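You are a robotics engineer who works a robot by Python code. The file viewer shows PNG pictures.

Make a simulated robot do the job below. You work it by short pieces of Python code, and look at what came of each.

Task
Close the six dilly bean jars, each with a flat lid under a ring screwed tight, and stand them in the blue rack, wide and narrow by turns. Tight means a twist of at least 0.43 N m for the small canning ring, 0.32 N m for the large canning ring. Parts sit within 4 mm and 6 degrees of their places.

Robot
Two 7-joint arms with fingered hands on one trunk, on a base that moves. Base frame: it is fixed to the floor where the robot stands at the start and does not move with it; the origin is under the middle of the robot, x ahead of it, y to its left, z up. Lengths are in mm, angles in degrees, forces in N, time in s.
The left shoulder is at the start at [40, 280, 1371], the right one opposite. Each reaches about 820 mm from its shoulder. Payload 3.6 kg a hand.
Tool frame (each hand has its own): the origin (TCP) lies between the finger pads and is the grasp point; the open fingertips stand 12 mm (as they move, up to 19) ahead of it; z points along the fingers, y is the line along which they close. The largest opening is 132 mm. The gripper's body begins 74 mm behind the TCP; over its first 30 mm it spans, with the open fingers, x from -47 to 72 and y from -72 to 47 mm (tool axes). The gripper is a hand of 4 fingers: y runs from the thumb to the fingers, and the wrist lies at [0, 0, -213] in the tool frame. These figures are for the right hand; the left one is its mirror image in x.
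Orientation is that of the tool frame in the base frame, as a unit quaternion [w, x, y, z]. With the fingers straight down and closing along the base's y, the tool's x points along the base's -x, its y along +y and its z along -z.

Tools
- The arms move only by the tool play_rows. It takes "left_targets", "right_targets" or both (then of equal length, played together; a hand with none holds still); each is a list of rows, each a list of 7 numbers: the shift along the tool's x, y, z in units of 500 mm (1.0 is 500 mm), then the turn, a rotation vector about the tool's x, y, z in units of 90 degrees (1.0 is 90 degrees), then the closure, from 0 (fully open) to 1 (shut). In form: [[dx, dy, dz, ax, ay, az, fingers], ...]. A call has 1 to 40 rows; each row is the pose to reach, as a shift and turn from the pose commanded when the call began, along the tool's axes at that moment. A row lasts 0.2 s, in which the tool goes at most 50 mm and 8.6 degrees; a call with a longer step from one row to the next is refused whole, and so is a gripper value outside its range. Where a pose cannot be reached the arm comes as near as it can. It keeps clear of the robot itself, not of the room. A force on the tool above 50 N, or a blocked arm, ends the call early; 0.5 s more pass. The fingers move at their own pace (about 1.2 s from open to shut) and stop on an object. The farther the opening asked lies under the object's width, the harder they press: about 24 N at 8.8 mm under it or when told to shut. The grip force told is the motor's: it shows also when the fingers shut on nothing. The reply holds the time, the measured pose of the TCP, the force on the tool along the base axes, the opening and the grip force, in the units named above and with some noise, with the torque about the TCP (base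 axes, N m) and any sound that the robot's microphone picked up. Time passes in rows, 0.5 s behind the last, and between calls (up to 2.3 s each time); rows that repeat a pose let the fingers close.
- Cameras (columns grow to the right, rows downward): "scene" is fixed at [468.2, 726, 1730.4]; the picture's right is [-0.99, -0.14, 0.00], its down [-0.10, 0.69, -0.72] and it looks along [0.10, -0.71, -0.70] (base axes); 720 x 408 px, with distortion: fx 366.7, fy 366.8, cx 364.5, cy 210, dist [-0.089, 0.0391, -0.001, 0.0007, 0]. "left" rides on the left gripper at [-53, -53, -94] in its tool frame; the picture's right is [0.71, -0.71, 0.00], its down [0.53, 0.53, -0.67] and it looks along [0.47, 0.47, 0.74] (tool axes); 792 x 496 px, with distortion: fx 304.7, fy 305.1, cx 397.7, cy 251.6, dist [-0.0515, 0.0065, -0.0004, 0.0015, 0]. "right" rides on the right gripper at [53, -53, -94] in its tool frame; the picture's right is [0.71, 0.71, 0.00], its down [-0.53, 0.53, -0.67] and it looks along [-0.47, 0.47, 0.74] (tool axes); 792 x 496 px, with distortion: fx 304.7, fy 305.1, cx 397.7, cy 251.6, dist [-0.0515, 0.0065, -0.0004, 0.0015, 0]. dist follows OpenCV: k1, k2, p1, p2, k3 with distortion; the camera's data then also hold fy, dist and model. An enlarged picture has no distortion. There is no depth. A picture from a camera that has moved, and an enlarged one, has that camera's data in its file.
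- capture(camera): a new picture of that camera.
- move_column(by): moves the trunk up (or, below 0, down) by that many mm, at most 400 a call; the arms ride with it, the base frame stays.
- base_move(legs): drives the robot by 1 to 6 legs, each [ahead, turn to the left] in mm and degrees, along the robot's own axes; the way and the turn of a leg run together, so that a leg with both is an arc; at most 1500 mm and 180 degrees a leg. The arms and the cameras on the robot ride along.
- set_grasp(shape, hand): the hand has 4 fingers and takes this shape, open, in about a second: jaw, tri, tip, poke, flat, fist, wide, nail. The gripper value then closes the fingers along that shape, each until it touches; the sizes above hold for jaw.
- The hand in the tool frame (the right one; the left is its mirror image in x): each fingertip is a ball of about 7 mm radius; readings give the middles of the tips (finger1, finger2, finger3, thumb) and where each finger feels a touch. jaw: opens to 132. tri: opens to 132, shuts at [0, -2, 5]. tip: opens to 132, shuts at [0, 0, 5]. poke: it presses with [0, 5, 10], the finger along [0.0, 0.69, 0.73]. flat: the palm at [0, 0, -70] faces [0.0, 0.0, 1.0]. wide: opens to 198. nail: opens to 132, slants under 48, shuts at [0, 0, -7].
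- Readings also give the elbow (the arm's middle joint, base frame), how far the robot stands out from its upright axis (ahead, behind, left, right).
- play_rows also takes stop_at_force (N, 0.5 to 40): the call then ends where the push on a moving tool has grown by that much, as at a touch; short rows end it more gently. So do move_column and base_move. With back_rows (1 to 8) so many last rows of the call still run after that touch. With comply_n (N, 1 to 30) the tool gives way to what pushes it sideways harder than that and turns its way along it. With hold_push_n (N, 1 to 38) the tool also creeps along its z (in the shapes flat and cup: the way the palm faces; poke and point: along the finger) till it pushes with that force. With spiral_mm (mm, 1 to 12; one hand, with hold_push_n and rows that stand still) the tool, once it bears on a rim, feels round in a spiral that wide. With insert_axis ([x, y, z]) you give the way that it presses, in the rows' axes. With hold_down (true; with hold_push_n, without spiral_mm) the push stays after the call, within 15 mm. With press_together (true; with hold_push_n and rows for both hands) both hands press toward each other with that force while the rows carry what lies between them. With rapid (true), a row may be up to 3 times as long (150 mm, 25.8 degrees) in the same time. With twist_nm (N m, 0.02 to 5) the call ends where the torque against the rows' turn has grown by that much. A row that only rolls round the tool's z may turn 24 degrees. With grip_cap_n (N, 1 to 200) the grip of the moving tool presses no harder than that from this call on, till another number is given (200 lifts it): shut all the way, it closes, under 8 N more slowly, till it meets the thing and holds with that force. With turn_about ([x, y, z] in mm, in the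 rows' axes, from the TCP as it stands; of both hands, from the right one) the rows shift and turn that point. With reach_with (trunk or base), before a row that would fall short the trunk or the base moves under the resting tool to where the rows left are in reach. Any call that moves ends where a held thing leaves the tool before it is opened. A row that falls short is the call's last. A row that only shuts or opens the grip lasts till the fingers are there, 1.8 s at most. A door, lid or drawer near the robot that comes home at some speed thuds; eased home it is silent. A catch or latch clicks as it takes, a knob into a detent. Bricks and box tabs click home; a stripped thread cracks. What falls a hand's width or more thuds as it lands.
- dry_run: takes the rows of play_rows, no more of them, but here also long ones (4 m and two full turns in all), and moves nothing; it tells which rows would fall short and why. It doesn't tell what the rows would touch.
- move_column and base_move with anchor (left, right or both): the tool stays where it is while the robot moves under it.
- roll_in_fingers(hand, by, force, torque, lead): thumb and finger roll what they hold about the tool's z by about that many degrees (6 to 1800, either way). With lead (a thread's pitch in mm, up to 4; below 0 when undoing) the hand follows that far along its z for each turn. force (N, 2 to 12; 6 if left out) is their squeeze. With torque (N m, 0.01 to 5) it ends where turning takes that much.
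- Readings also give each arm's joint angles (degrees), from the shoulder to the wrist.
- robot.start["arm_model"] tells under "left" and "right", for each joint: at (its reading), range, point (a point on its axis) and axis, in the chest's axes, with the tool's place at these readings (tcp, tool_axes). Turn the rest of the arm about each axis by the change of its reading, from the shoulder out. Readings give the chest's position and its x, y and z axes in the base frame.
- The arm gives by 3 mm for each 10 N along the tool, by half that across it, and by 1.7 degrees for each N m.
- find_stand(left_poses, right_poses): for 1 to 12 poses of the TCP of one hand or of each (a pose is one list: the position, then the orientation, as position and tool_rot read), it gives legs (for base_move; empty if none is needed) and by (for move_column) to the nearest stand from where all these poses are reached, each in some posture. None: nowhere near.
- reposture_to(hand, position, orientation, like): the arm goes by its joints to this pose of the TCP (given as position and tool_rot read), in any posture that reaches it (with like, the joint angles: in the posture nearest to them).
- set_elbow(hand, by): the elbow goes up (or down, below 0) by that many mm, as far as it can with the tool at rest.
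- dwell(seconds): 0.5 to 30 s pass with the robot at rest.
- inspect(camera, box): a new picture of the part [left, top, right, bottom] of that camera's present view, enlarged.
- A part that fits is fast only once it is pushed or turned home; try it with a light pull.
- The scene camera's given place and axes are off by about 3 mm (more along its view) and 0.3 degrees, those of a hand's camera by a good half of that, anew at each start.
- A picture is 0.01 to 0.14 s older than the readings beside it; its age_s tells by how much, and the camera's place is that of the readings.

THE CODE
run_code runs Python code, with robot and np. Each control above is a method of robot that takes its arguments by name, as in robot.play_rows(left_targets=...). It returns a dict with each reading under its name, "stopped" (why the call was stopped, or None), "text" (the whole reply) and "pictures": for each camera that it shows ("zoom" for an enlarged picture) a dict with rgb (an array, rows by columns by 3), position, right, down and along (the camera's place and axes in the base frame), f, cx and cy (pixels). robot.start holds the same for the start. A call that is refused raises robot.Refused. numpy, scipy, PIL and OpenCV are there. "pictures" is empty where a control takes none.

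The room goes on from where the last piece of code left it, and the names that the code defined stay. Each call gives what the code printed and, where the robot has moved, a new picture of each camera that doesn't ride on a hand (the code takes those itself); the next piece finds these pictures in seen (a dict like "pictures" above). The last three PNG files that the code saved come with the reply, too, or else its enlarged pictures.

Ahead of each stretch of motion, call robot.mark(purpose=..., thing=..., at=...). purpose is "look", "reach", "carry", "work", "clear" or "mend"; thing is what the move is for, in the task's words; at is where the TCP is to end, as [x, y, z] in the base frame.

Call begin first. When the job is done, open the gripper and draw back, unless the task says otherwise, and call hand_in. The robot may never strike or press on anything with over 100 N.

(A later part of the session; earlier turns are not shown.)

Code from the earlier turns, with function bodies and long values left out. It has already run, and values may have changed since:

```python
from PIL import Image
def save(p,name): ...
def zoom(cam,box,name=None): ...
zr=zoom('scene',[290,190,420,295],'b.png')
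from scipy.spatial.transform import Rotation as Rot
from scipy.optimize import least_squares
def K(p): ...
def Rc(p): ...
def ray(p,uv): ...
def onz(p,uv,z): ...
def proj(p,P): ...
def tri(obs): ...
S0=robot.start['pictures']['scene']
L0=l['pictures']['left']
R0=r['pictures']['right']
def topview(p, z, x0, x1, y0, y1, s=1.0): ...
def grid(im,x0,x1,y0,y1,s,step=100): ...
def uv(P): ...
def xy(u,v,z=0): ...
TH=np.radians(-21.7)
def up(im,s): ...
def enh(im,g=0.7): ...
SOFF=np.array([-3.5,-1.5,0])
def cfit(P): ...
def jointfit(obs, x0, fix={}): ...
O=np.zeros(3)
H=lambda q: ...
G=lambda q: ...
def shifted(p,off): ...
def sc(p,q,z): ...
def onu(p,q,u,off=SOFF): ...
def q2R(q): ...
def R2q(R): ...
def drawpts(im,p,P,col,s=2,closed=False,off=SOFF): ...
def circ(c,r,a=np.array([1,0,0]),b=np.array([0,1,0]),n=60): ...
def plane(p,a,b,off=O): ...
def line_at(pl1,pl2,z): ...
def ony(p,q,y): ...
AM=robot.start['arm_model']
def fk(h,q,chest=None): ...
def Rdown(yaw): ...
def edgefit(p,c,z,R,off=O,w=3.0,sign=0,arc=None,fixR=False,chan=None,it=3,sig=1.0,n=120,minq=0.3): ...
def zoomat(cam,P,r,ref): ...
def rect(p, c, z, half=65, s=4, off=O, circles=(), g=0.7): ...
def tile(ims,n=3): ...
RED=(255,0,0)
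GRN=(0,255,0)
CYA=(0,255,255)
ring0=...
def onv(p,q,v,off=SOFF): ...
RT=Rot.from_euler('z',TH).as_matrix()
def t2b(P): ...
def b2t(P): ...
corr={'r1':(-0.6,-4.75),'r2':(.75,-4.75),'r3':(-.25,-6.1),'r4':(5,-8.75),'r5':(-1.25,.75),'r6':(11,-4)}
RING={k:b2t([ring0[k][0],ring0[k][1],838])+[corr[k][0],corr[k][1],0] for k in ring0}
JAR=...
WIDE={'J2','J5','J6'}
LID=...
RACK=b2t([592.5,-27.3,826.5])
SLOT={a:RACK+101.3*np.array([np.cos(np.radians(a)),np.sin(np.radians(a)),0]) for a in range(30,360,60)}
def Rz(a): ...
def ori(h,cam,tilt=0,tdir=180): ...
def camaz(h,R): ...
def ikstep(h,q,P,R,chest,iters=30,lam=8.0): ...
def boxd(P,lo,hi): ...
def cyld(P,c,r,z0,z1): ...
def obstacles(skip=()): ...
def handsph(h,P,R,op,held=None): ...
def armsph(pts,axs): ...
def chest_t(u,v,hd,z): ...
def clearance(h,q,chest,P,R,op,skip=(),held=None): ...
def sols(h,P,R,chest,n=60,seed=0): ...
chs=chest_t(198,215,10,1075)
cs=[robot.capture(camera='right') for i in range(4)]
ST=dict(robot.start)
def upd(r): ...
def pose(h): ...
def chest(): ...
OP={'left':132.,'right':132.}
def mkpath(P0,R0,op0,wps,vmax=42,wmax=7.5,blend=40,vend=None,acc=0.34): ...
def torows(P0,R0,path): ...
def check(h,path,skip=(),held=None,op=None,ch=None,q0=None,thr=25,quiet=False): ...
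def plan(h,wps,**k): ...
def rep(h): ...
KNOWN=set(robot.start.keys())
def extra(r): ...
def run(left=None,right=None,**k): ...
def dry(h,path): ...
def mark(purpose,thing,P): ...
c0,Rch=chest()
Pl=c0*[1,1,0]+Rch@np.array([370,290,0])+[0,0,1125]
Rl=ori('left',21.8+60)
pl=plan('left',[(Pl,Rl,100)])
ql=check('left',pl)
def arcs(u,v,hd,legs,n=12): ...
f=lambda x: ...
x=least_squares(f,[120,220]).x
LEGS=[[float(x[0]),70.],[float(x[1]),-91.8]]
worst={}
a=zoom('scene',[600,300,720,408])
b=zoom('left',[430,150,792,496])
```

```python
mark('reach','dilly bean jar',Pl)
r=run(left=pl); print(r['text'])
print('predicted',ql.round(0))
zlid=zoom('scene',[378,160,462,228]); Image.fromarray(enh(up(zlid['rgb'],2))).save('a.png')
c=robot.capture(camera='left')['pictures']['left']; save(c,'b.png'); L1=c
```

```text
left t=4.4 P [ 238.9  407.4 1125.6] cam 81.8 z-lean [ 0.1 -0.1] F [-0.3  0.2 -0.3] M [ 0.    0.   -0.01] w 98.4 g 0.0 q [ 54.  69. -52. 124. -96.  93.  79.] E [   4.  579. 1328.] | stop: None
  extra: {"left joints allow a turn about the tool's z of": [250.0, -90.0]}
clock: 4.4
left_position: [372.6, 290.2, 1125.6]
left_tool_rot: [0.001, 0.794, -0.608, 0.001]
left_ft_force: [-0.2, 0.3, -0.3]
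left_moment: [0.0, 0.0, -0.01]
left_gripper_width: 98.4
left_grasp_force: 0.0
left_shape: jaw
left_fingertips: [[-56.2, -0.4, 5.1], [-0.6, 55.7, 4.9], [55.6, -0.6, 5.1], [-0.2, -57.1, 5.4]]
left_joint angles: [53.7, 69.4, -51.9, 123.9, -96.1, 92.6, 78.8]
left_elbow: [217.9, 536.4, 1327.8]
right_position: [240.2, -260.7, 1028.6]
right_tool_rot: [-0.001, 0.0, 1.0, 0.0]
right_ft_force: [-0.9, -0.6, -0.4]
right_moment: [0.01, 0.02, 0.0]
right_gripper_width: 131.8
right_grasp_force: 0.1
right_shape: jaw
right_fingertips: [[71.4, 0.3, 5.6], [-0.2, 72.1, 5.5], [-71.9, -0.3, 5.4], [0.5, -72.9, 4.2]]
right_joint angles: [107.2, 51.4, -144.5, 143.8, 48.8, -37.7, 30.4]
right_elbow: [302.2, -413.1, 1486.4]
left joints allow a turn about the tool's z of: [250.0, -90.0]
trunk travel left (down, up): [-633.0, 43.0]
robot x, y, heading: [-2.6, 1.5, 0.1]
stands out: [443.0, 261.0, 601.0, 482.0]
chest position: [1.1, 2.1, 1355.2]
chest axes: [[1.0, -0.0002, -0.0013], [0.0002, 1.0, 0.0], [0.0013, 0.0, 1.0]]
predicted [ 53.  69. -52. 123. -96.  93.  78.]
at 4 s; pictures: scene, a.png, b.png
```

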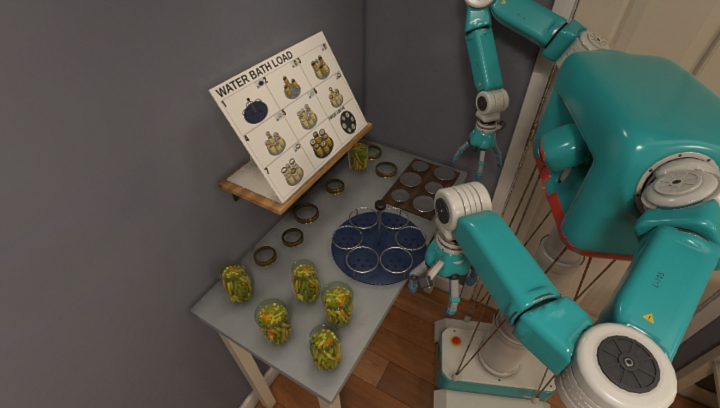

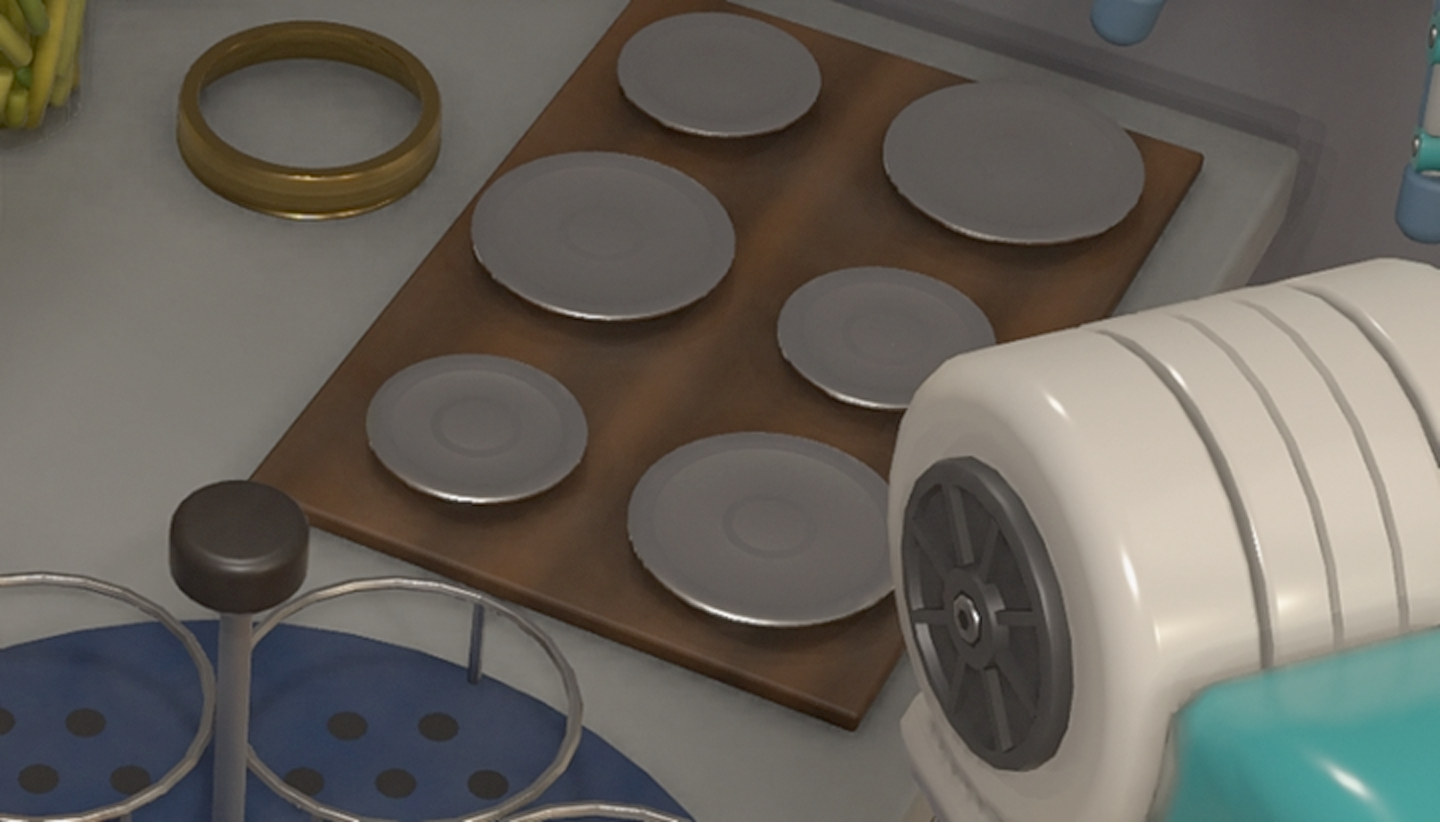

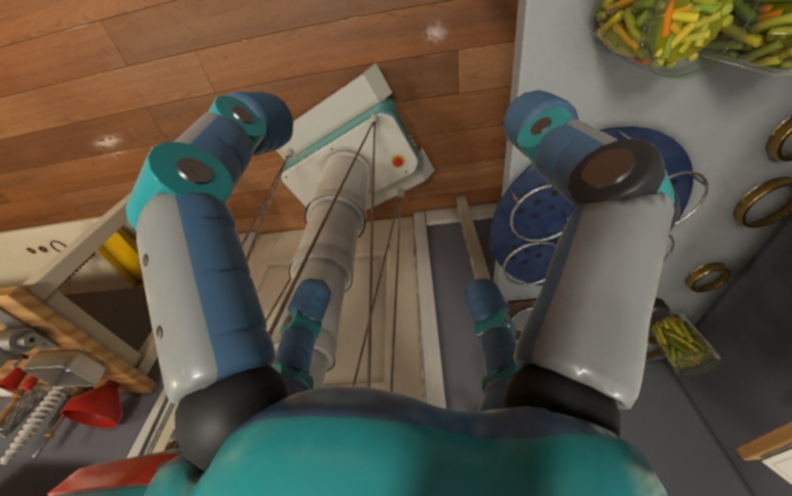

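```python
S1=robot.capture(camera='scene')['pictures']['scene']
d=np.abs(S1['rgb'].astype(int)-S0['rgb']).max(2); 
Image.fromarray(up(np.clip(d*3,0,255).astype(np.uint8),2)).save('b.png')
zk=zoom('scene',[320,195,440,295])
ims=[rect(zk,t2b(RACK),826.5,230,2,SOFF,[(t2b(RACK),153,RED)]),rect(L1,t2b(RACK),826.5,230,2,O,[(t2b(RACK),153,RED)])]
Image.fromarray(tile(ims,2)).save('a.png')
Image.fromarray(enh(up(zk['rgb'],2))).save('c.png')
```

```text
at 4 s; pictures: b.png, a.png, c.png
```

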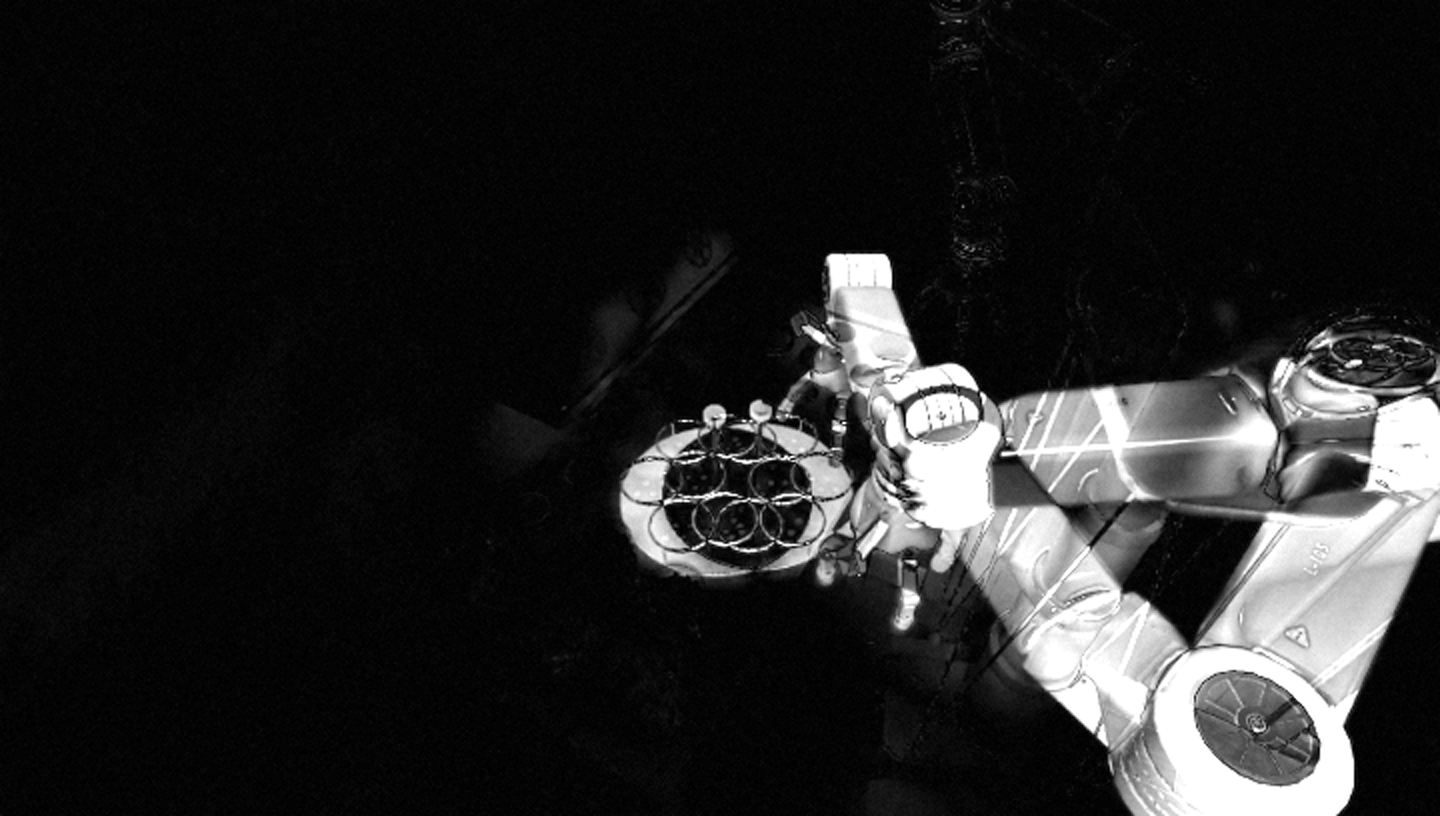

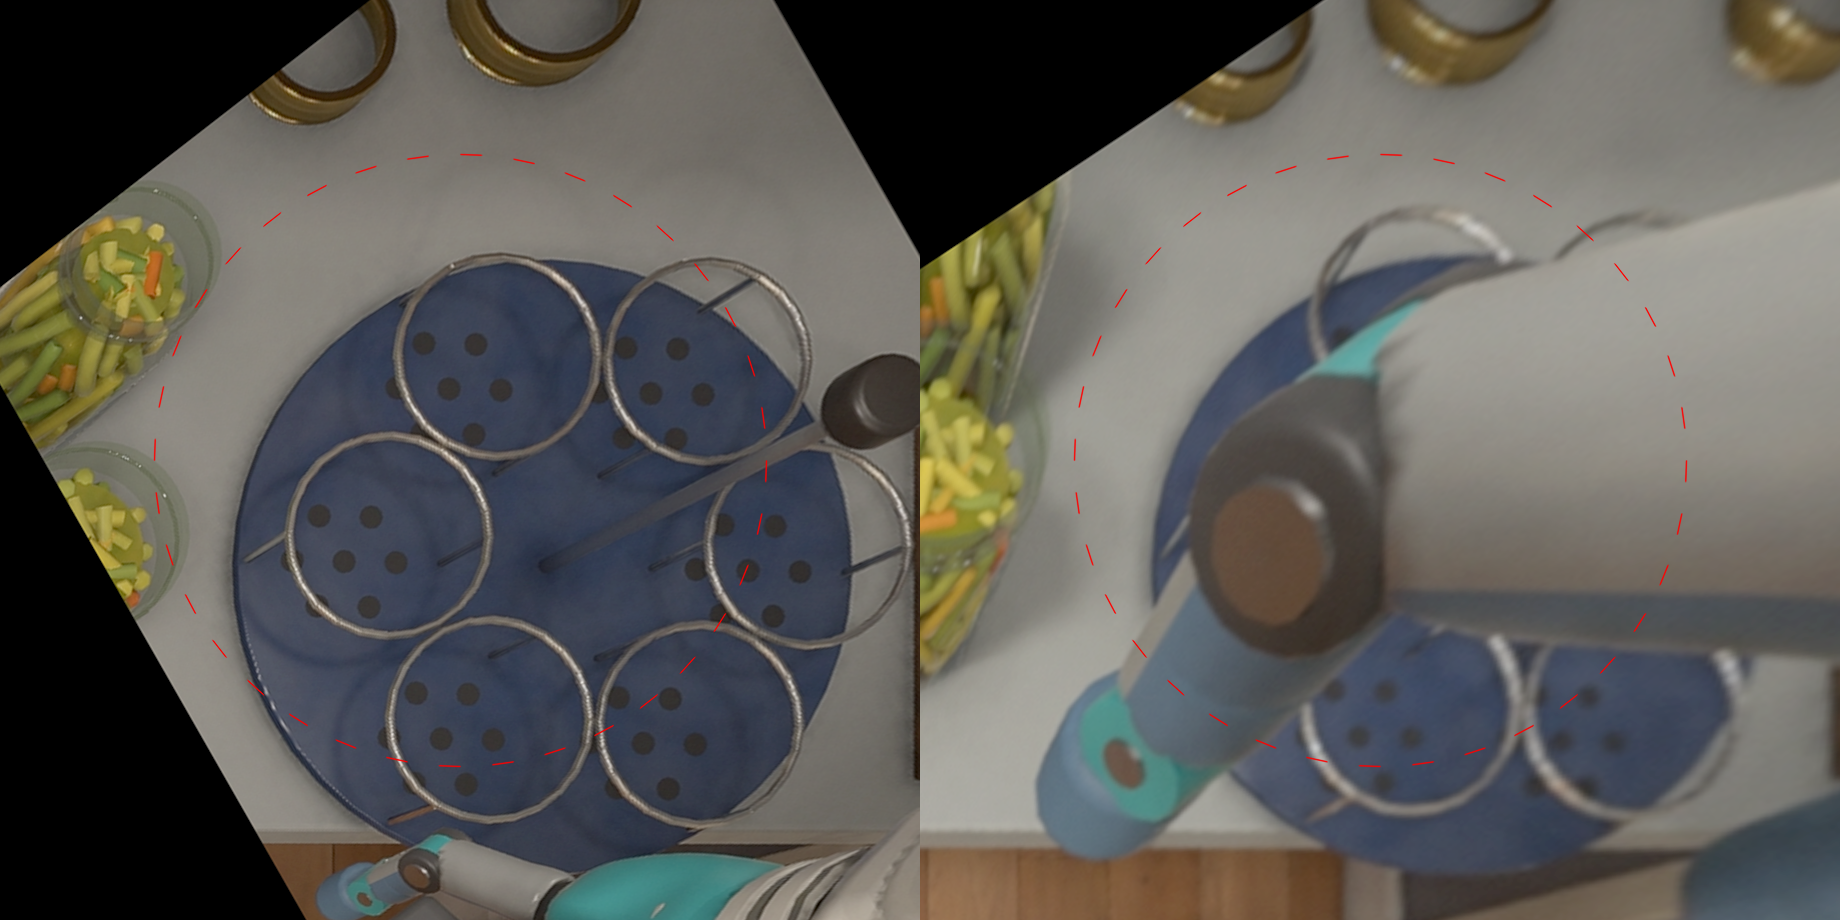

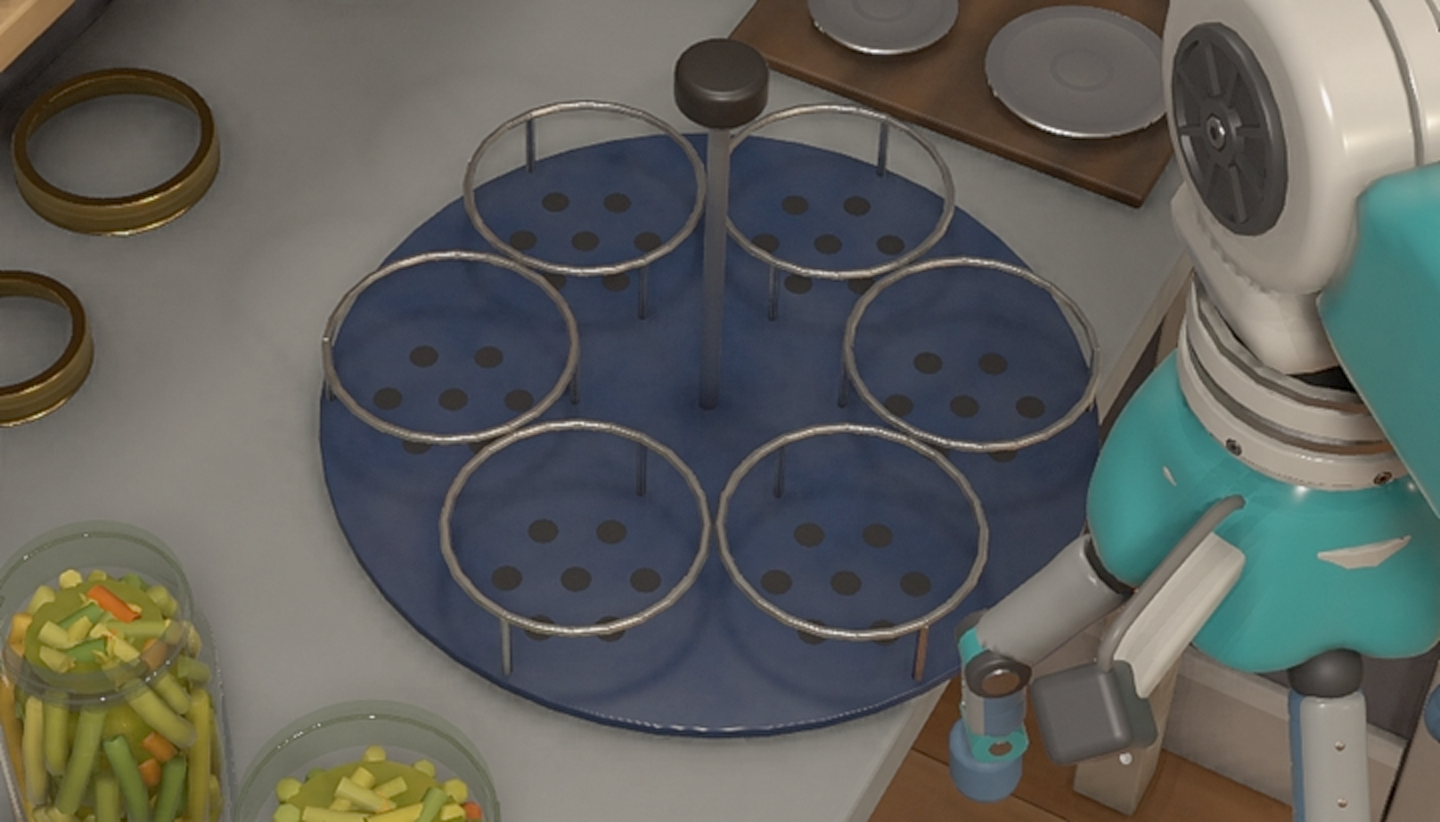

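```python
def setrack(c,rot):
    global RACK,SLOT,RROT
    RACK=np.array([c[0],c[1],826.5]); RROT=rot
    SLOT={a:RACK+101.1*np.array([np.cos(np.radians(a+rot)),np.sin(np.radians(a+rot)),0]) for a in range(30,360,60)}
setrack((507.4,150.7),-1.4)
zh=zoom('scene',[510,60,720,290]); im=enh(up(zh['rgb'],2.2))
for x in (100,150,200):
    drawpts(im,zh,[[x,2,z] for z in (1100,1450)],(255,255,0),2.2)
for z in (1150,1200,1250,1300,1350): drawpts(im,zh,[[x,2,z] for x in (50,220)],(255,0,255),2.2)
Image.fromarray(im).save('a.png')
zh2=zoom('left',[0,400,260,496]); Image.fromarray(enh(up(zh2['rgb'],1.5))).save('b.png')
ql=np.array(ST['left_joint angles'])
def drivecheck(LEGS):
    worst={}
    for u,v,hd in arcs(-3,0,21.8,LEGS,20):
        for h,q,o in (('left',ql,100),('right',ST['right_joint angles'],132)):
            chh=chest_t(u+4,v,hd,1353); T,Rt,_,_=fk(h,q,chh); c,_=clearance(h,q,chh,T,Rt,o)
            for k,(d,nm) in c.items():
                if (h,k) not in worst or d<worst[h,k][0]: worst[h,k]=(round(d),nm,round(hd))
    print(np.round(LEGS).tolist(),np.round([u,v,hd]),{k:v for k,v in worst.items() if v[0]<90})
for hm,d in ((90,0),(100,40),(100,70),(110,80)):
    mk=lambda x:[[float(x[0]),hm-21.8],[float(x[1]),-float(hm)]]+([[float(d),0.]] if d else [])
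    x=least_squares(lambda x:np.array(arcs(-3,0,21.8,mk(x))[-1][:2])-[200,238],[120,220]).x; drivecheck(mk(x))
```

```text
[[139.0, 68.0], [203.0, -90.0]] [200. 238.  -0.] {('left', 'shelf'): (89, 'finger', 0), ('right', 'rightwall'): (68, 'elbow', 25), ('right', 'knob'): (7, 'finger', 49)}
[[161.0, 78.0], [161.0, -100.0], [40.0, 0.0]] [200. 238.  -0.] {('left', 'shelf'): (89, 'finger', 0), ('right', 'rightwall'): (72, 'elbow', 26), ('right', 'knob'): (7, 'finger', 45), ('right', 'J5'): (86, 'finger', 70)}
[[292.0, 78.0], [3.0, -100.0], [70.0, 0.0]] [200. 238.  -0.] {('left', 'shelf'): (89, 'finger', 0), ('right', 'rightwall'): (75, 'elbow', 26), ('right', 'knob'): (7, 'finger', 61), ('right', 'J3'): (84, 'finger', 75), ('right', 'J4'): (69, 'finger', 100), ('right', 'J5'): (81, 'finger', 77)}
[[209.0, 88.0], [93.0, -110.0], [80.0, 0.0]] [200. 238.  -0.] {('left', 'shelf'): (89, 'finger', 0), ('right', 'rightwall'): (77, 'elbow', 26), ('right', 'knob'): (7, 'finger', 44), ('right', 'J5'): (82, 'finger', 71)}
at 4 s; pictures: a.png, b.png
```

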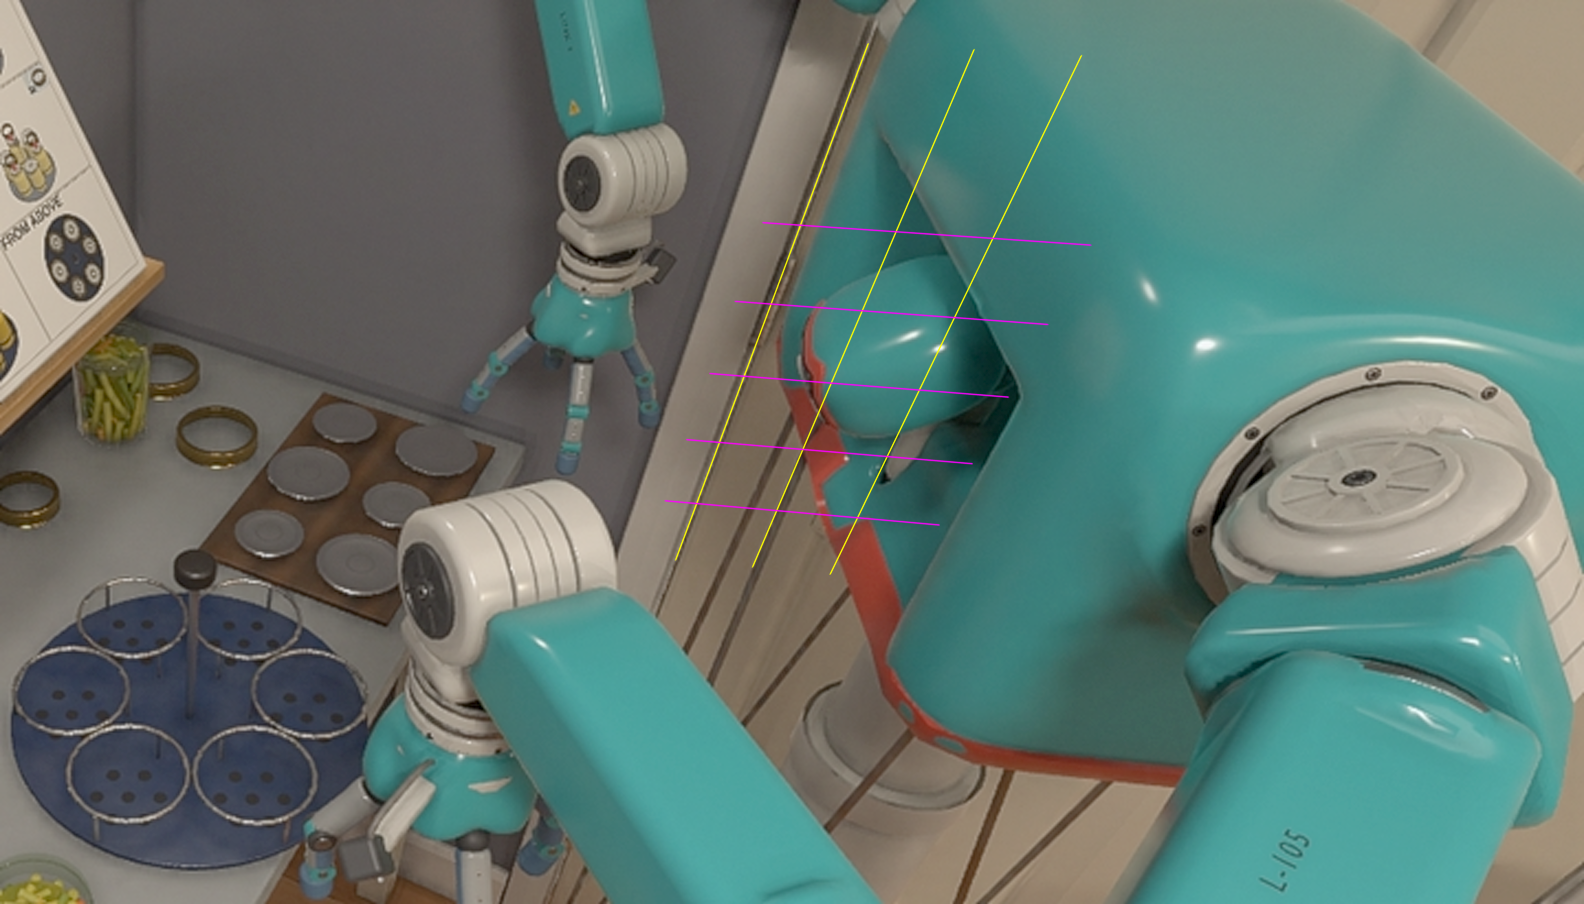

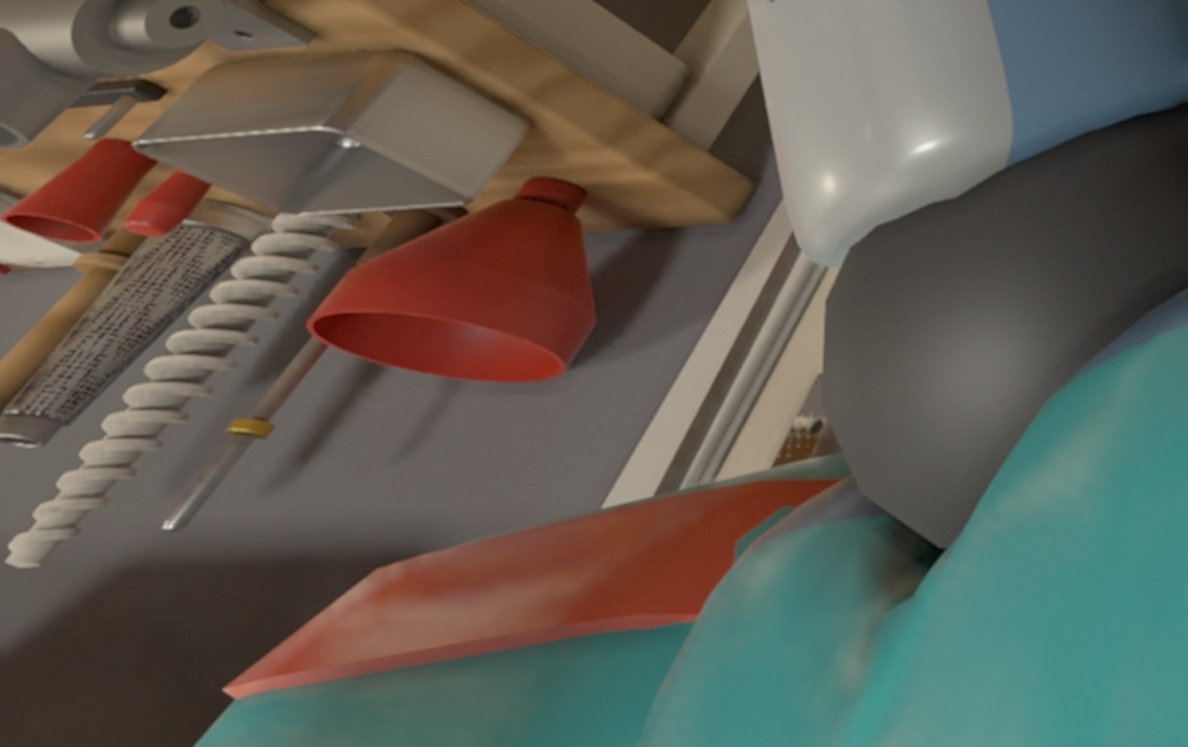

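```python
c0,Rch=chest(); Pr=c0*[1,1,0]+Rch@np.array([290,-285,0])+[0,0,1075]; Rr=ori('right',21.8+195)
pr=plan('right',[(Pr,Rr,110)]); qr=check('right',pr,thr=80); dry('right',pr)
mark('reach','dilly bean jar',Pr); r=run(right=pr)
mk=lambda x:[[float(x[0]),68.2],[float(x[1]),-90.]]
x=least_squares(lambda x:np.array(arcs(-1.9,0.4,21.8,mk(x))[-1][:2])-[197,238],[120,220]).x; LEGS=mk(x); drivecheck(LEGS)
```

```text
right 7 rows; ik err 0.0 q [ 118.   61. -146.  138.   77.  -34.   29.] elbow [ 404. -312. 1529.] {'rightwall': (-2, 'elbow', 6)}
every row is in reach
right t=6.6 P [ 347.1 -153.4 1052.5] cam -128.4 z-lean [-0.1 -0.4] F [ 0.1 -0.5 -0.8] M [ 0.04  0.03 -0.04] w 44.9 g 21.7 q [ 110.   59. -142.  142.   64.  -39.   28.] E [ 422. -309. 1501.] | stop: stopped in row 5 (right hand): the arm was blocked; the commanded pose is now the measured one
  extra: {"right joints allow a turn about the tool's z of": [160.0, -200.0], 'the right forearm leant on something, up to 60 N': '', 'hardest press of base, trunk or arm so far': '59 N', 'stops so far': 1, 'stopped in row 5 (right hand)': 'the arm was blocked; the commanded pose is now the measured one'}
[[154.0, 68.0], [185.0, -90.0]] [196. 238.  -0.] {('right', 'shelf'): (72, 'finger', 27), ('right', 'card'): (84, 'finger', 27), ('right', 'rightwall'): (29, 'elbow', 25), ('right', 'knob'): (31, 'finger', 22)}
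at 7 s; hardest press of base, trunk or arm so far: 59 N; pictures: scene
```

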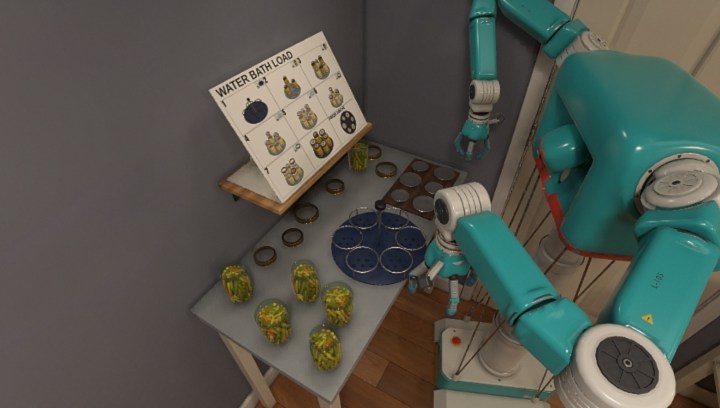

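```python
print(r['text']); print(np.round(torows(*pose('right'),pr),3)[:,6], [p[2] for p in pr])
c=robot.capture(camera='right')['pictures']['right']; save(c,'a.png')
z=zoom('scene',[420,0,600,190]); Image.fromarray(enh(up(z['rgb'],2))).save('b.png')
```

```text
clock: 6.6
left_position: [371.9, 291.3, 1124.2]
left_tool_rot: [0.001, 0.794, -0.608, 0.001]
left_ft_force: [-0.1, 0.0, 0.5]
left_moment: [-0.03, 0.02, -0.03]
left_gripper_width: 98.4
left_grasp_force: 0.0
left_shape: jaw
left_fingertips: [[-56.2, -0.4, 5.1], [-0.6, 55.7, 4.9], [55.6, -0.6, 5.1], [-0.2, -57.1, 5.4]]
left_joint angles: [53.8, 69.2, -51.9, 123.8, -96.1, 92.7, 78.8]
left_elbow: [216.1, 536.7, 1330.3]
right_position: [265.8, -270.9, 1052.5]
right_tool_rot: [-0.002, 0.131, 0.991, -0.003]
right_ft_force: [-0.1, -0.5, -0.8]
right_moment: [0.05, 0.01, -0.04]
right_gripper_width: 44.9
right_grasp_force: 21.7
right_shape: jaw
right_fingertips: [[23.1, 0.4, 3.6], [0.1, 21.8, 4.5], [-21.0, -0.3, 4.2], [-0.3, -33.7, 6.5]]
right_joint angles: [110.5, 59.3, -141.8, 141.8, 64.1, -38.6, 27.5]
right_elbow: [277.8, -442.6, 1501.2]
right joints allow a turn about the tool's z of: [160.0, -200.0]
the right forearm leant on something, up to 60 N
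trunk travel left (down, up): [-632.0, 44.0]
robot x, y, heading: [-2.7, 1.4, 0.2]
stands out: [445.0, 259.0, 600.0, 514.0]
chest position: [3.4, 2.8, 1354.6]
chest axes: [[1.0, 0.0015, -0.002], [-0.0015, 1.0, -0.0003], [0.002, 0.0003, 1.0]]
hardest press of base, trunk or arm so far: 59 N
stops so far: 1
stopped in row 5 (right hand): the arm was blocked; the commanded pose is now the measured one
[0.  0.  0.1 0.1 0.1 0.2 0.2] [np.float64(130.58844155685432), np.float64(127.7265587885615), np.float64(123.42603091742042), np.float64(118.5739690825796), np.float64(114.27344121143852), np.float64(111.4115584431457), np.float64(110.0)]
at 8 s; hardest press of base, trunk or arm so far: 59 N; pictures: a.png, b.png
```

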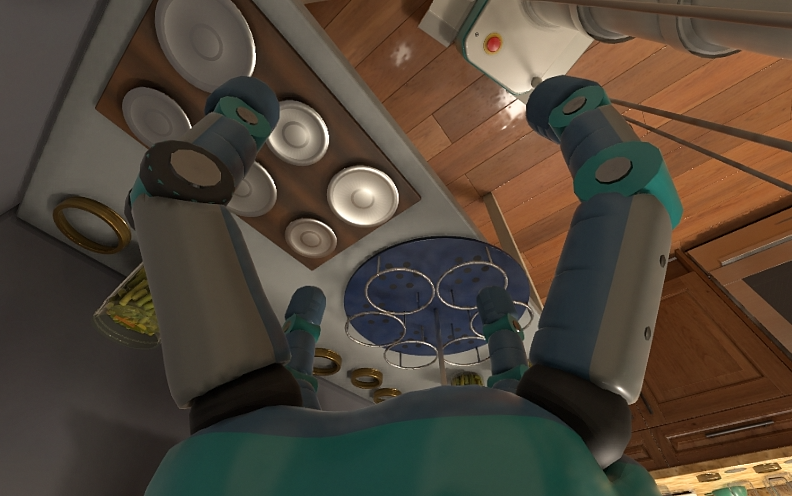

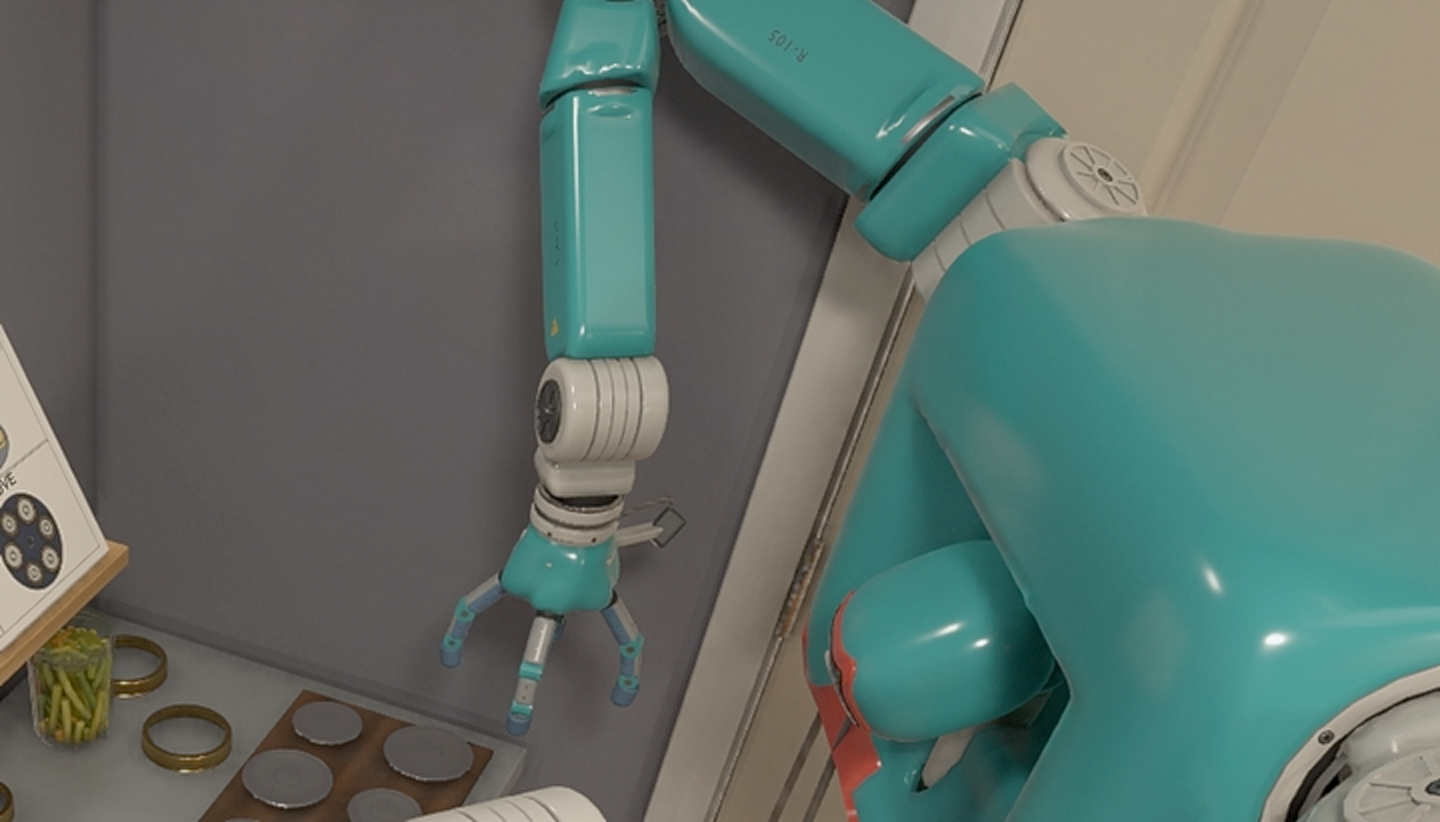

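```python
R1=c; zlid2=zoom('right',[90,0,430,280])
OP['right']=110.
mark('reach','dilly bean jar',[465,-35,1052])
r=upd(robot.base_move(legs=LEGS)); rep('left');rep('right'); extra(r); print(chest(),ST['robot x, y, heading'])
```

```text
left t=15.7 P [ 572.6  549.8 1124.6] cam 59.3 z-lean [ 0.1 -0.2] F [-0.1 -0.9  0.1] M [-0.02 -0.03 -0.01] w 98.4 g 0.0 q [ 54.  69. -52. 124. -96.  93.  79.] E [ 423.  795. 1329.] | stop: None
right t=15.7 P [ 457.3  -10.9 1050.7] cam -150.9 z-lean [-0.2 -0.2] F [ 0.2 -0.1 -0.4] M [-0.01  0.04  0.04] w 113.3 g 0.1 q [ 110.   60. -142.  142.   64.  -39.   27.] E [ 467. -180. 1500.] | stop: None
  extra: {'hardest press of base, trunk or arm so far': '59 N', 'stops so far': 1}
(array([ 199.5,  267.1, 1354.7]), array([[ 1.,  0.,  0.],
       [-0.,  1.,  0.],
       [-0., -0.,  1.]])) [278.7, 170.8, -22.7]
at 16 s; hardest press of base, trunk or arm so far: 59 N; pictures: scene, 066_zoom.png
```

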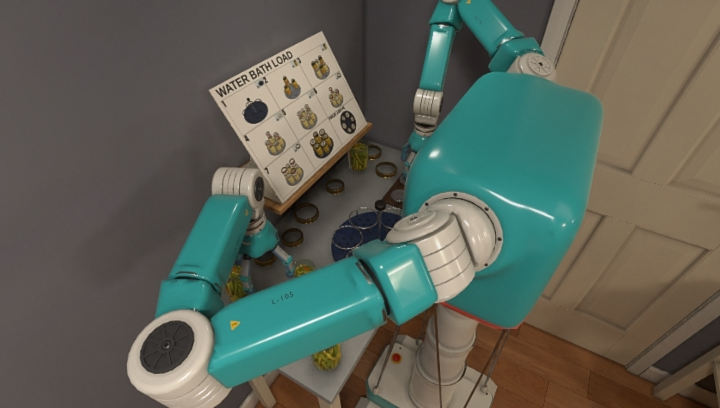

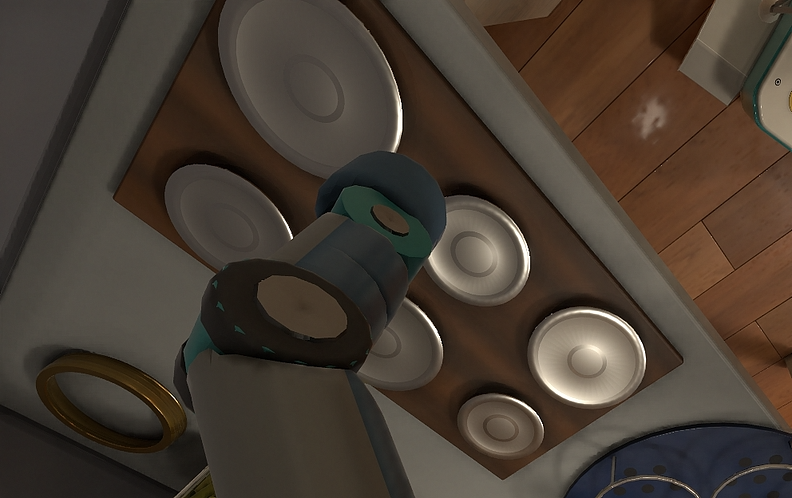

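```python
def cap(h): return robot.capture(camera=h)['pictures'][h]
def overlay(p,off=O,s=2):
    im=enh(up(p['rgb'],s))
    def dr(c,r,col):
        P=circ(t2b(c),r)
        if (((P-np.array(p['position']))@np.array(p['along']))/np.linalg.norm(P-np.array(p['position']),axis=1)).min()>0.45: drawpts(im,p,P,col,s,off=off)
    for k,c in JAR.items(): dr(c,41 if k in WIDE else 32.5,RED)
    for k,c in RING.items(): dr(c,42.2 if k in('r3','r5','r6') else 34,CYA)
    for k,c in LID.items(): dr(c,41.7 if k in 'ADE' else 33.5,GRN)
    for k,c in SLOT.items(): dr(c,5.7,RED)
    return im
R2=cap('right');L2=cap('left')
Image.fromarray(overlay(R2)).save('a.png');Image.fromarray(overlay(L2)).save('b.png')
```

```text
at 16 s; hardest press of base, trunk or arm so far: 59 N; pictures: a.png, b.png
```

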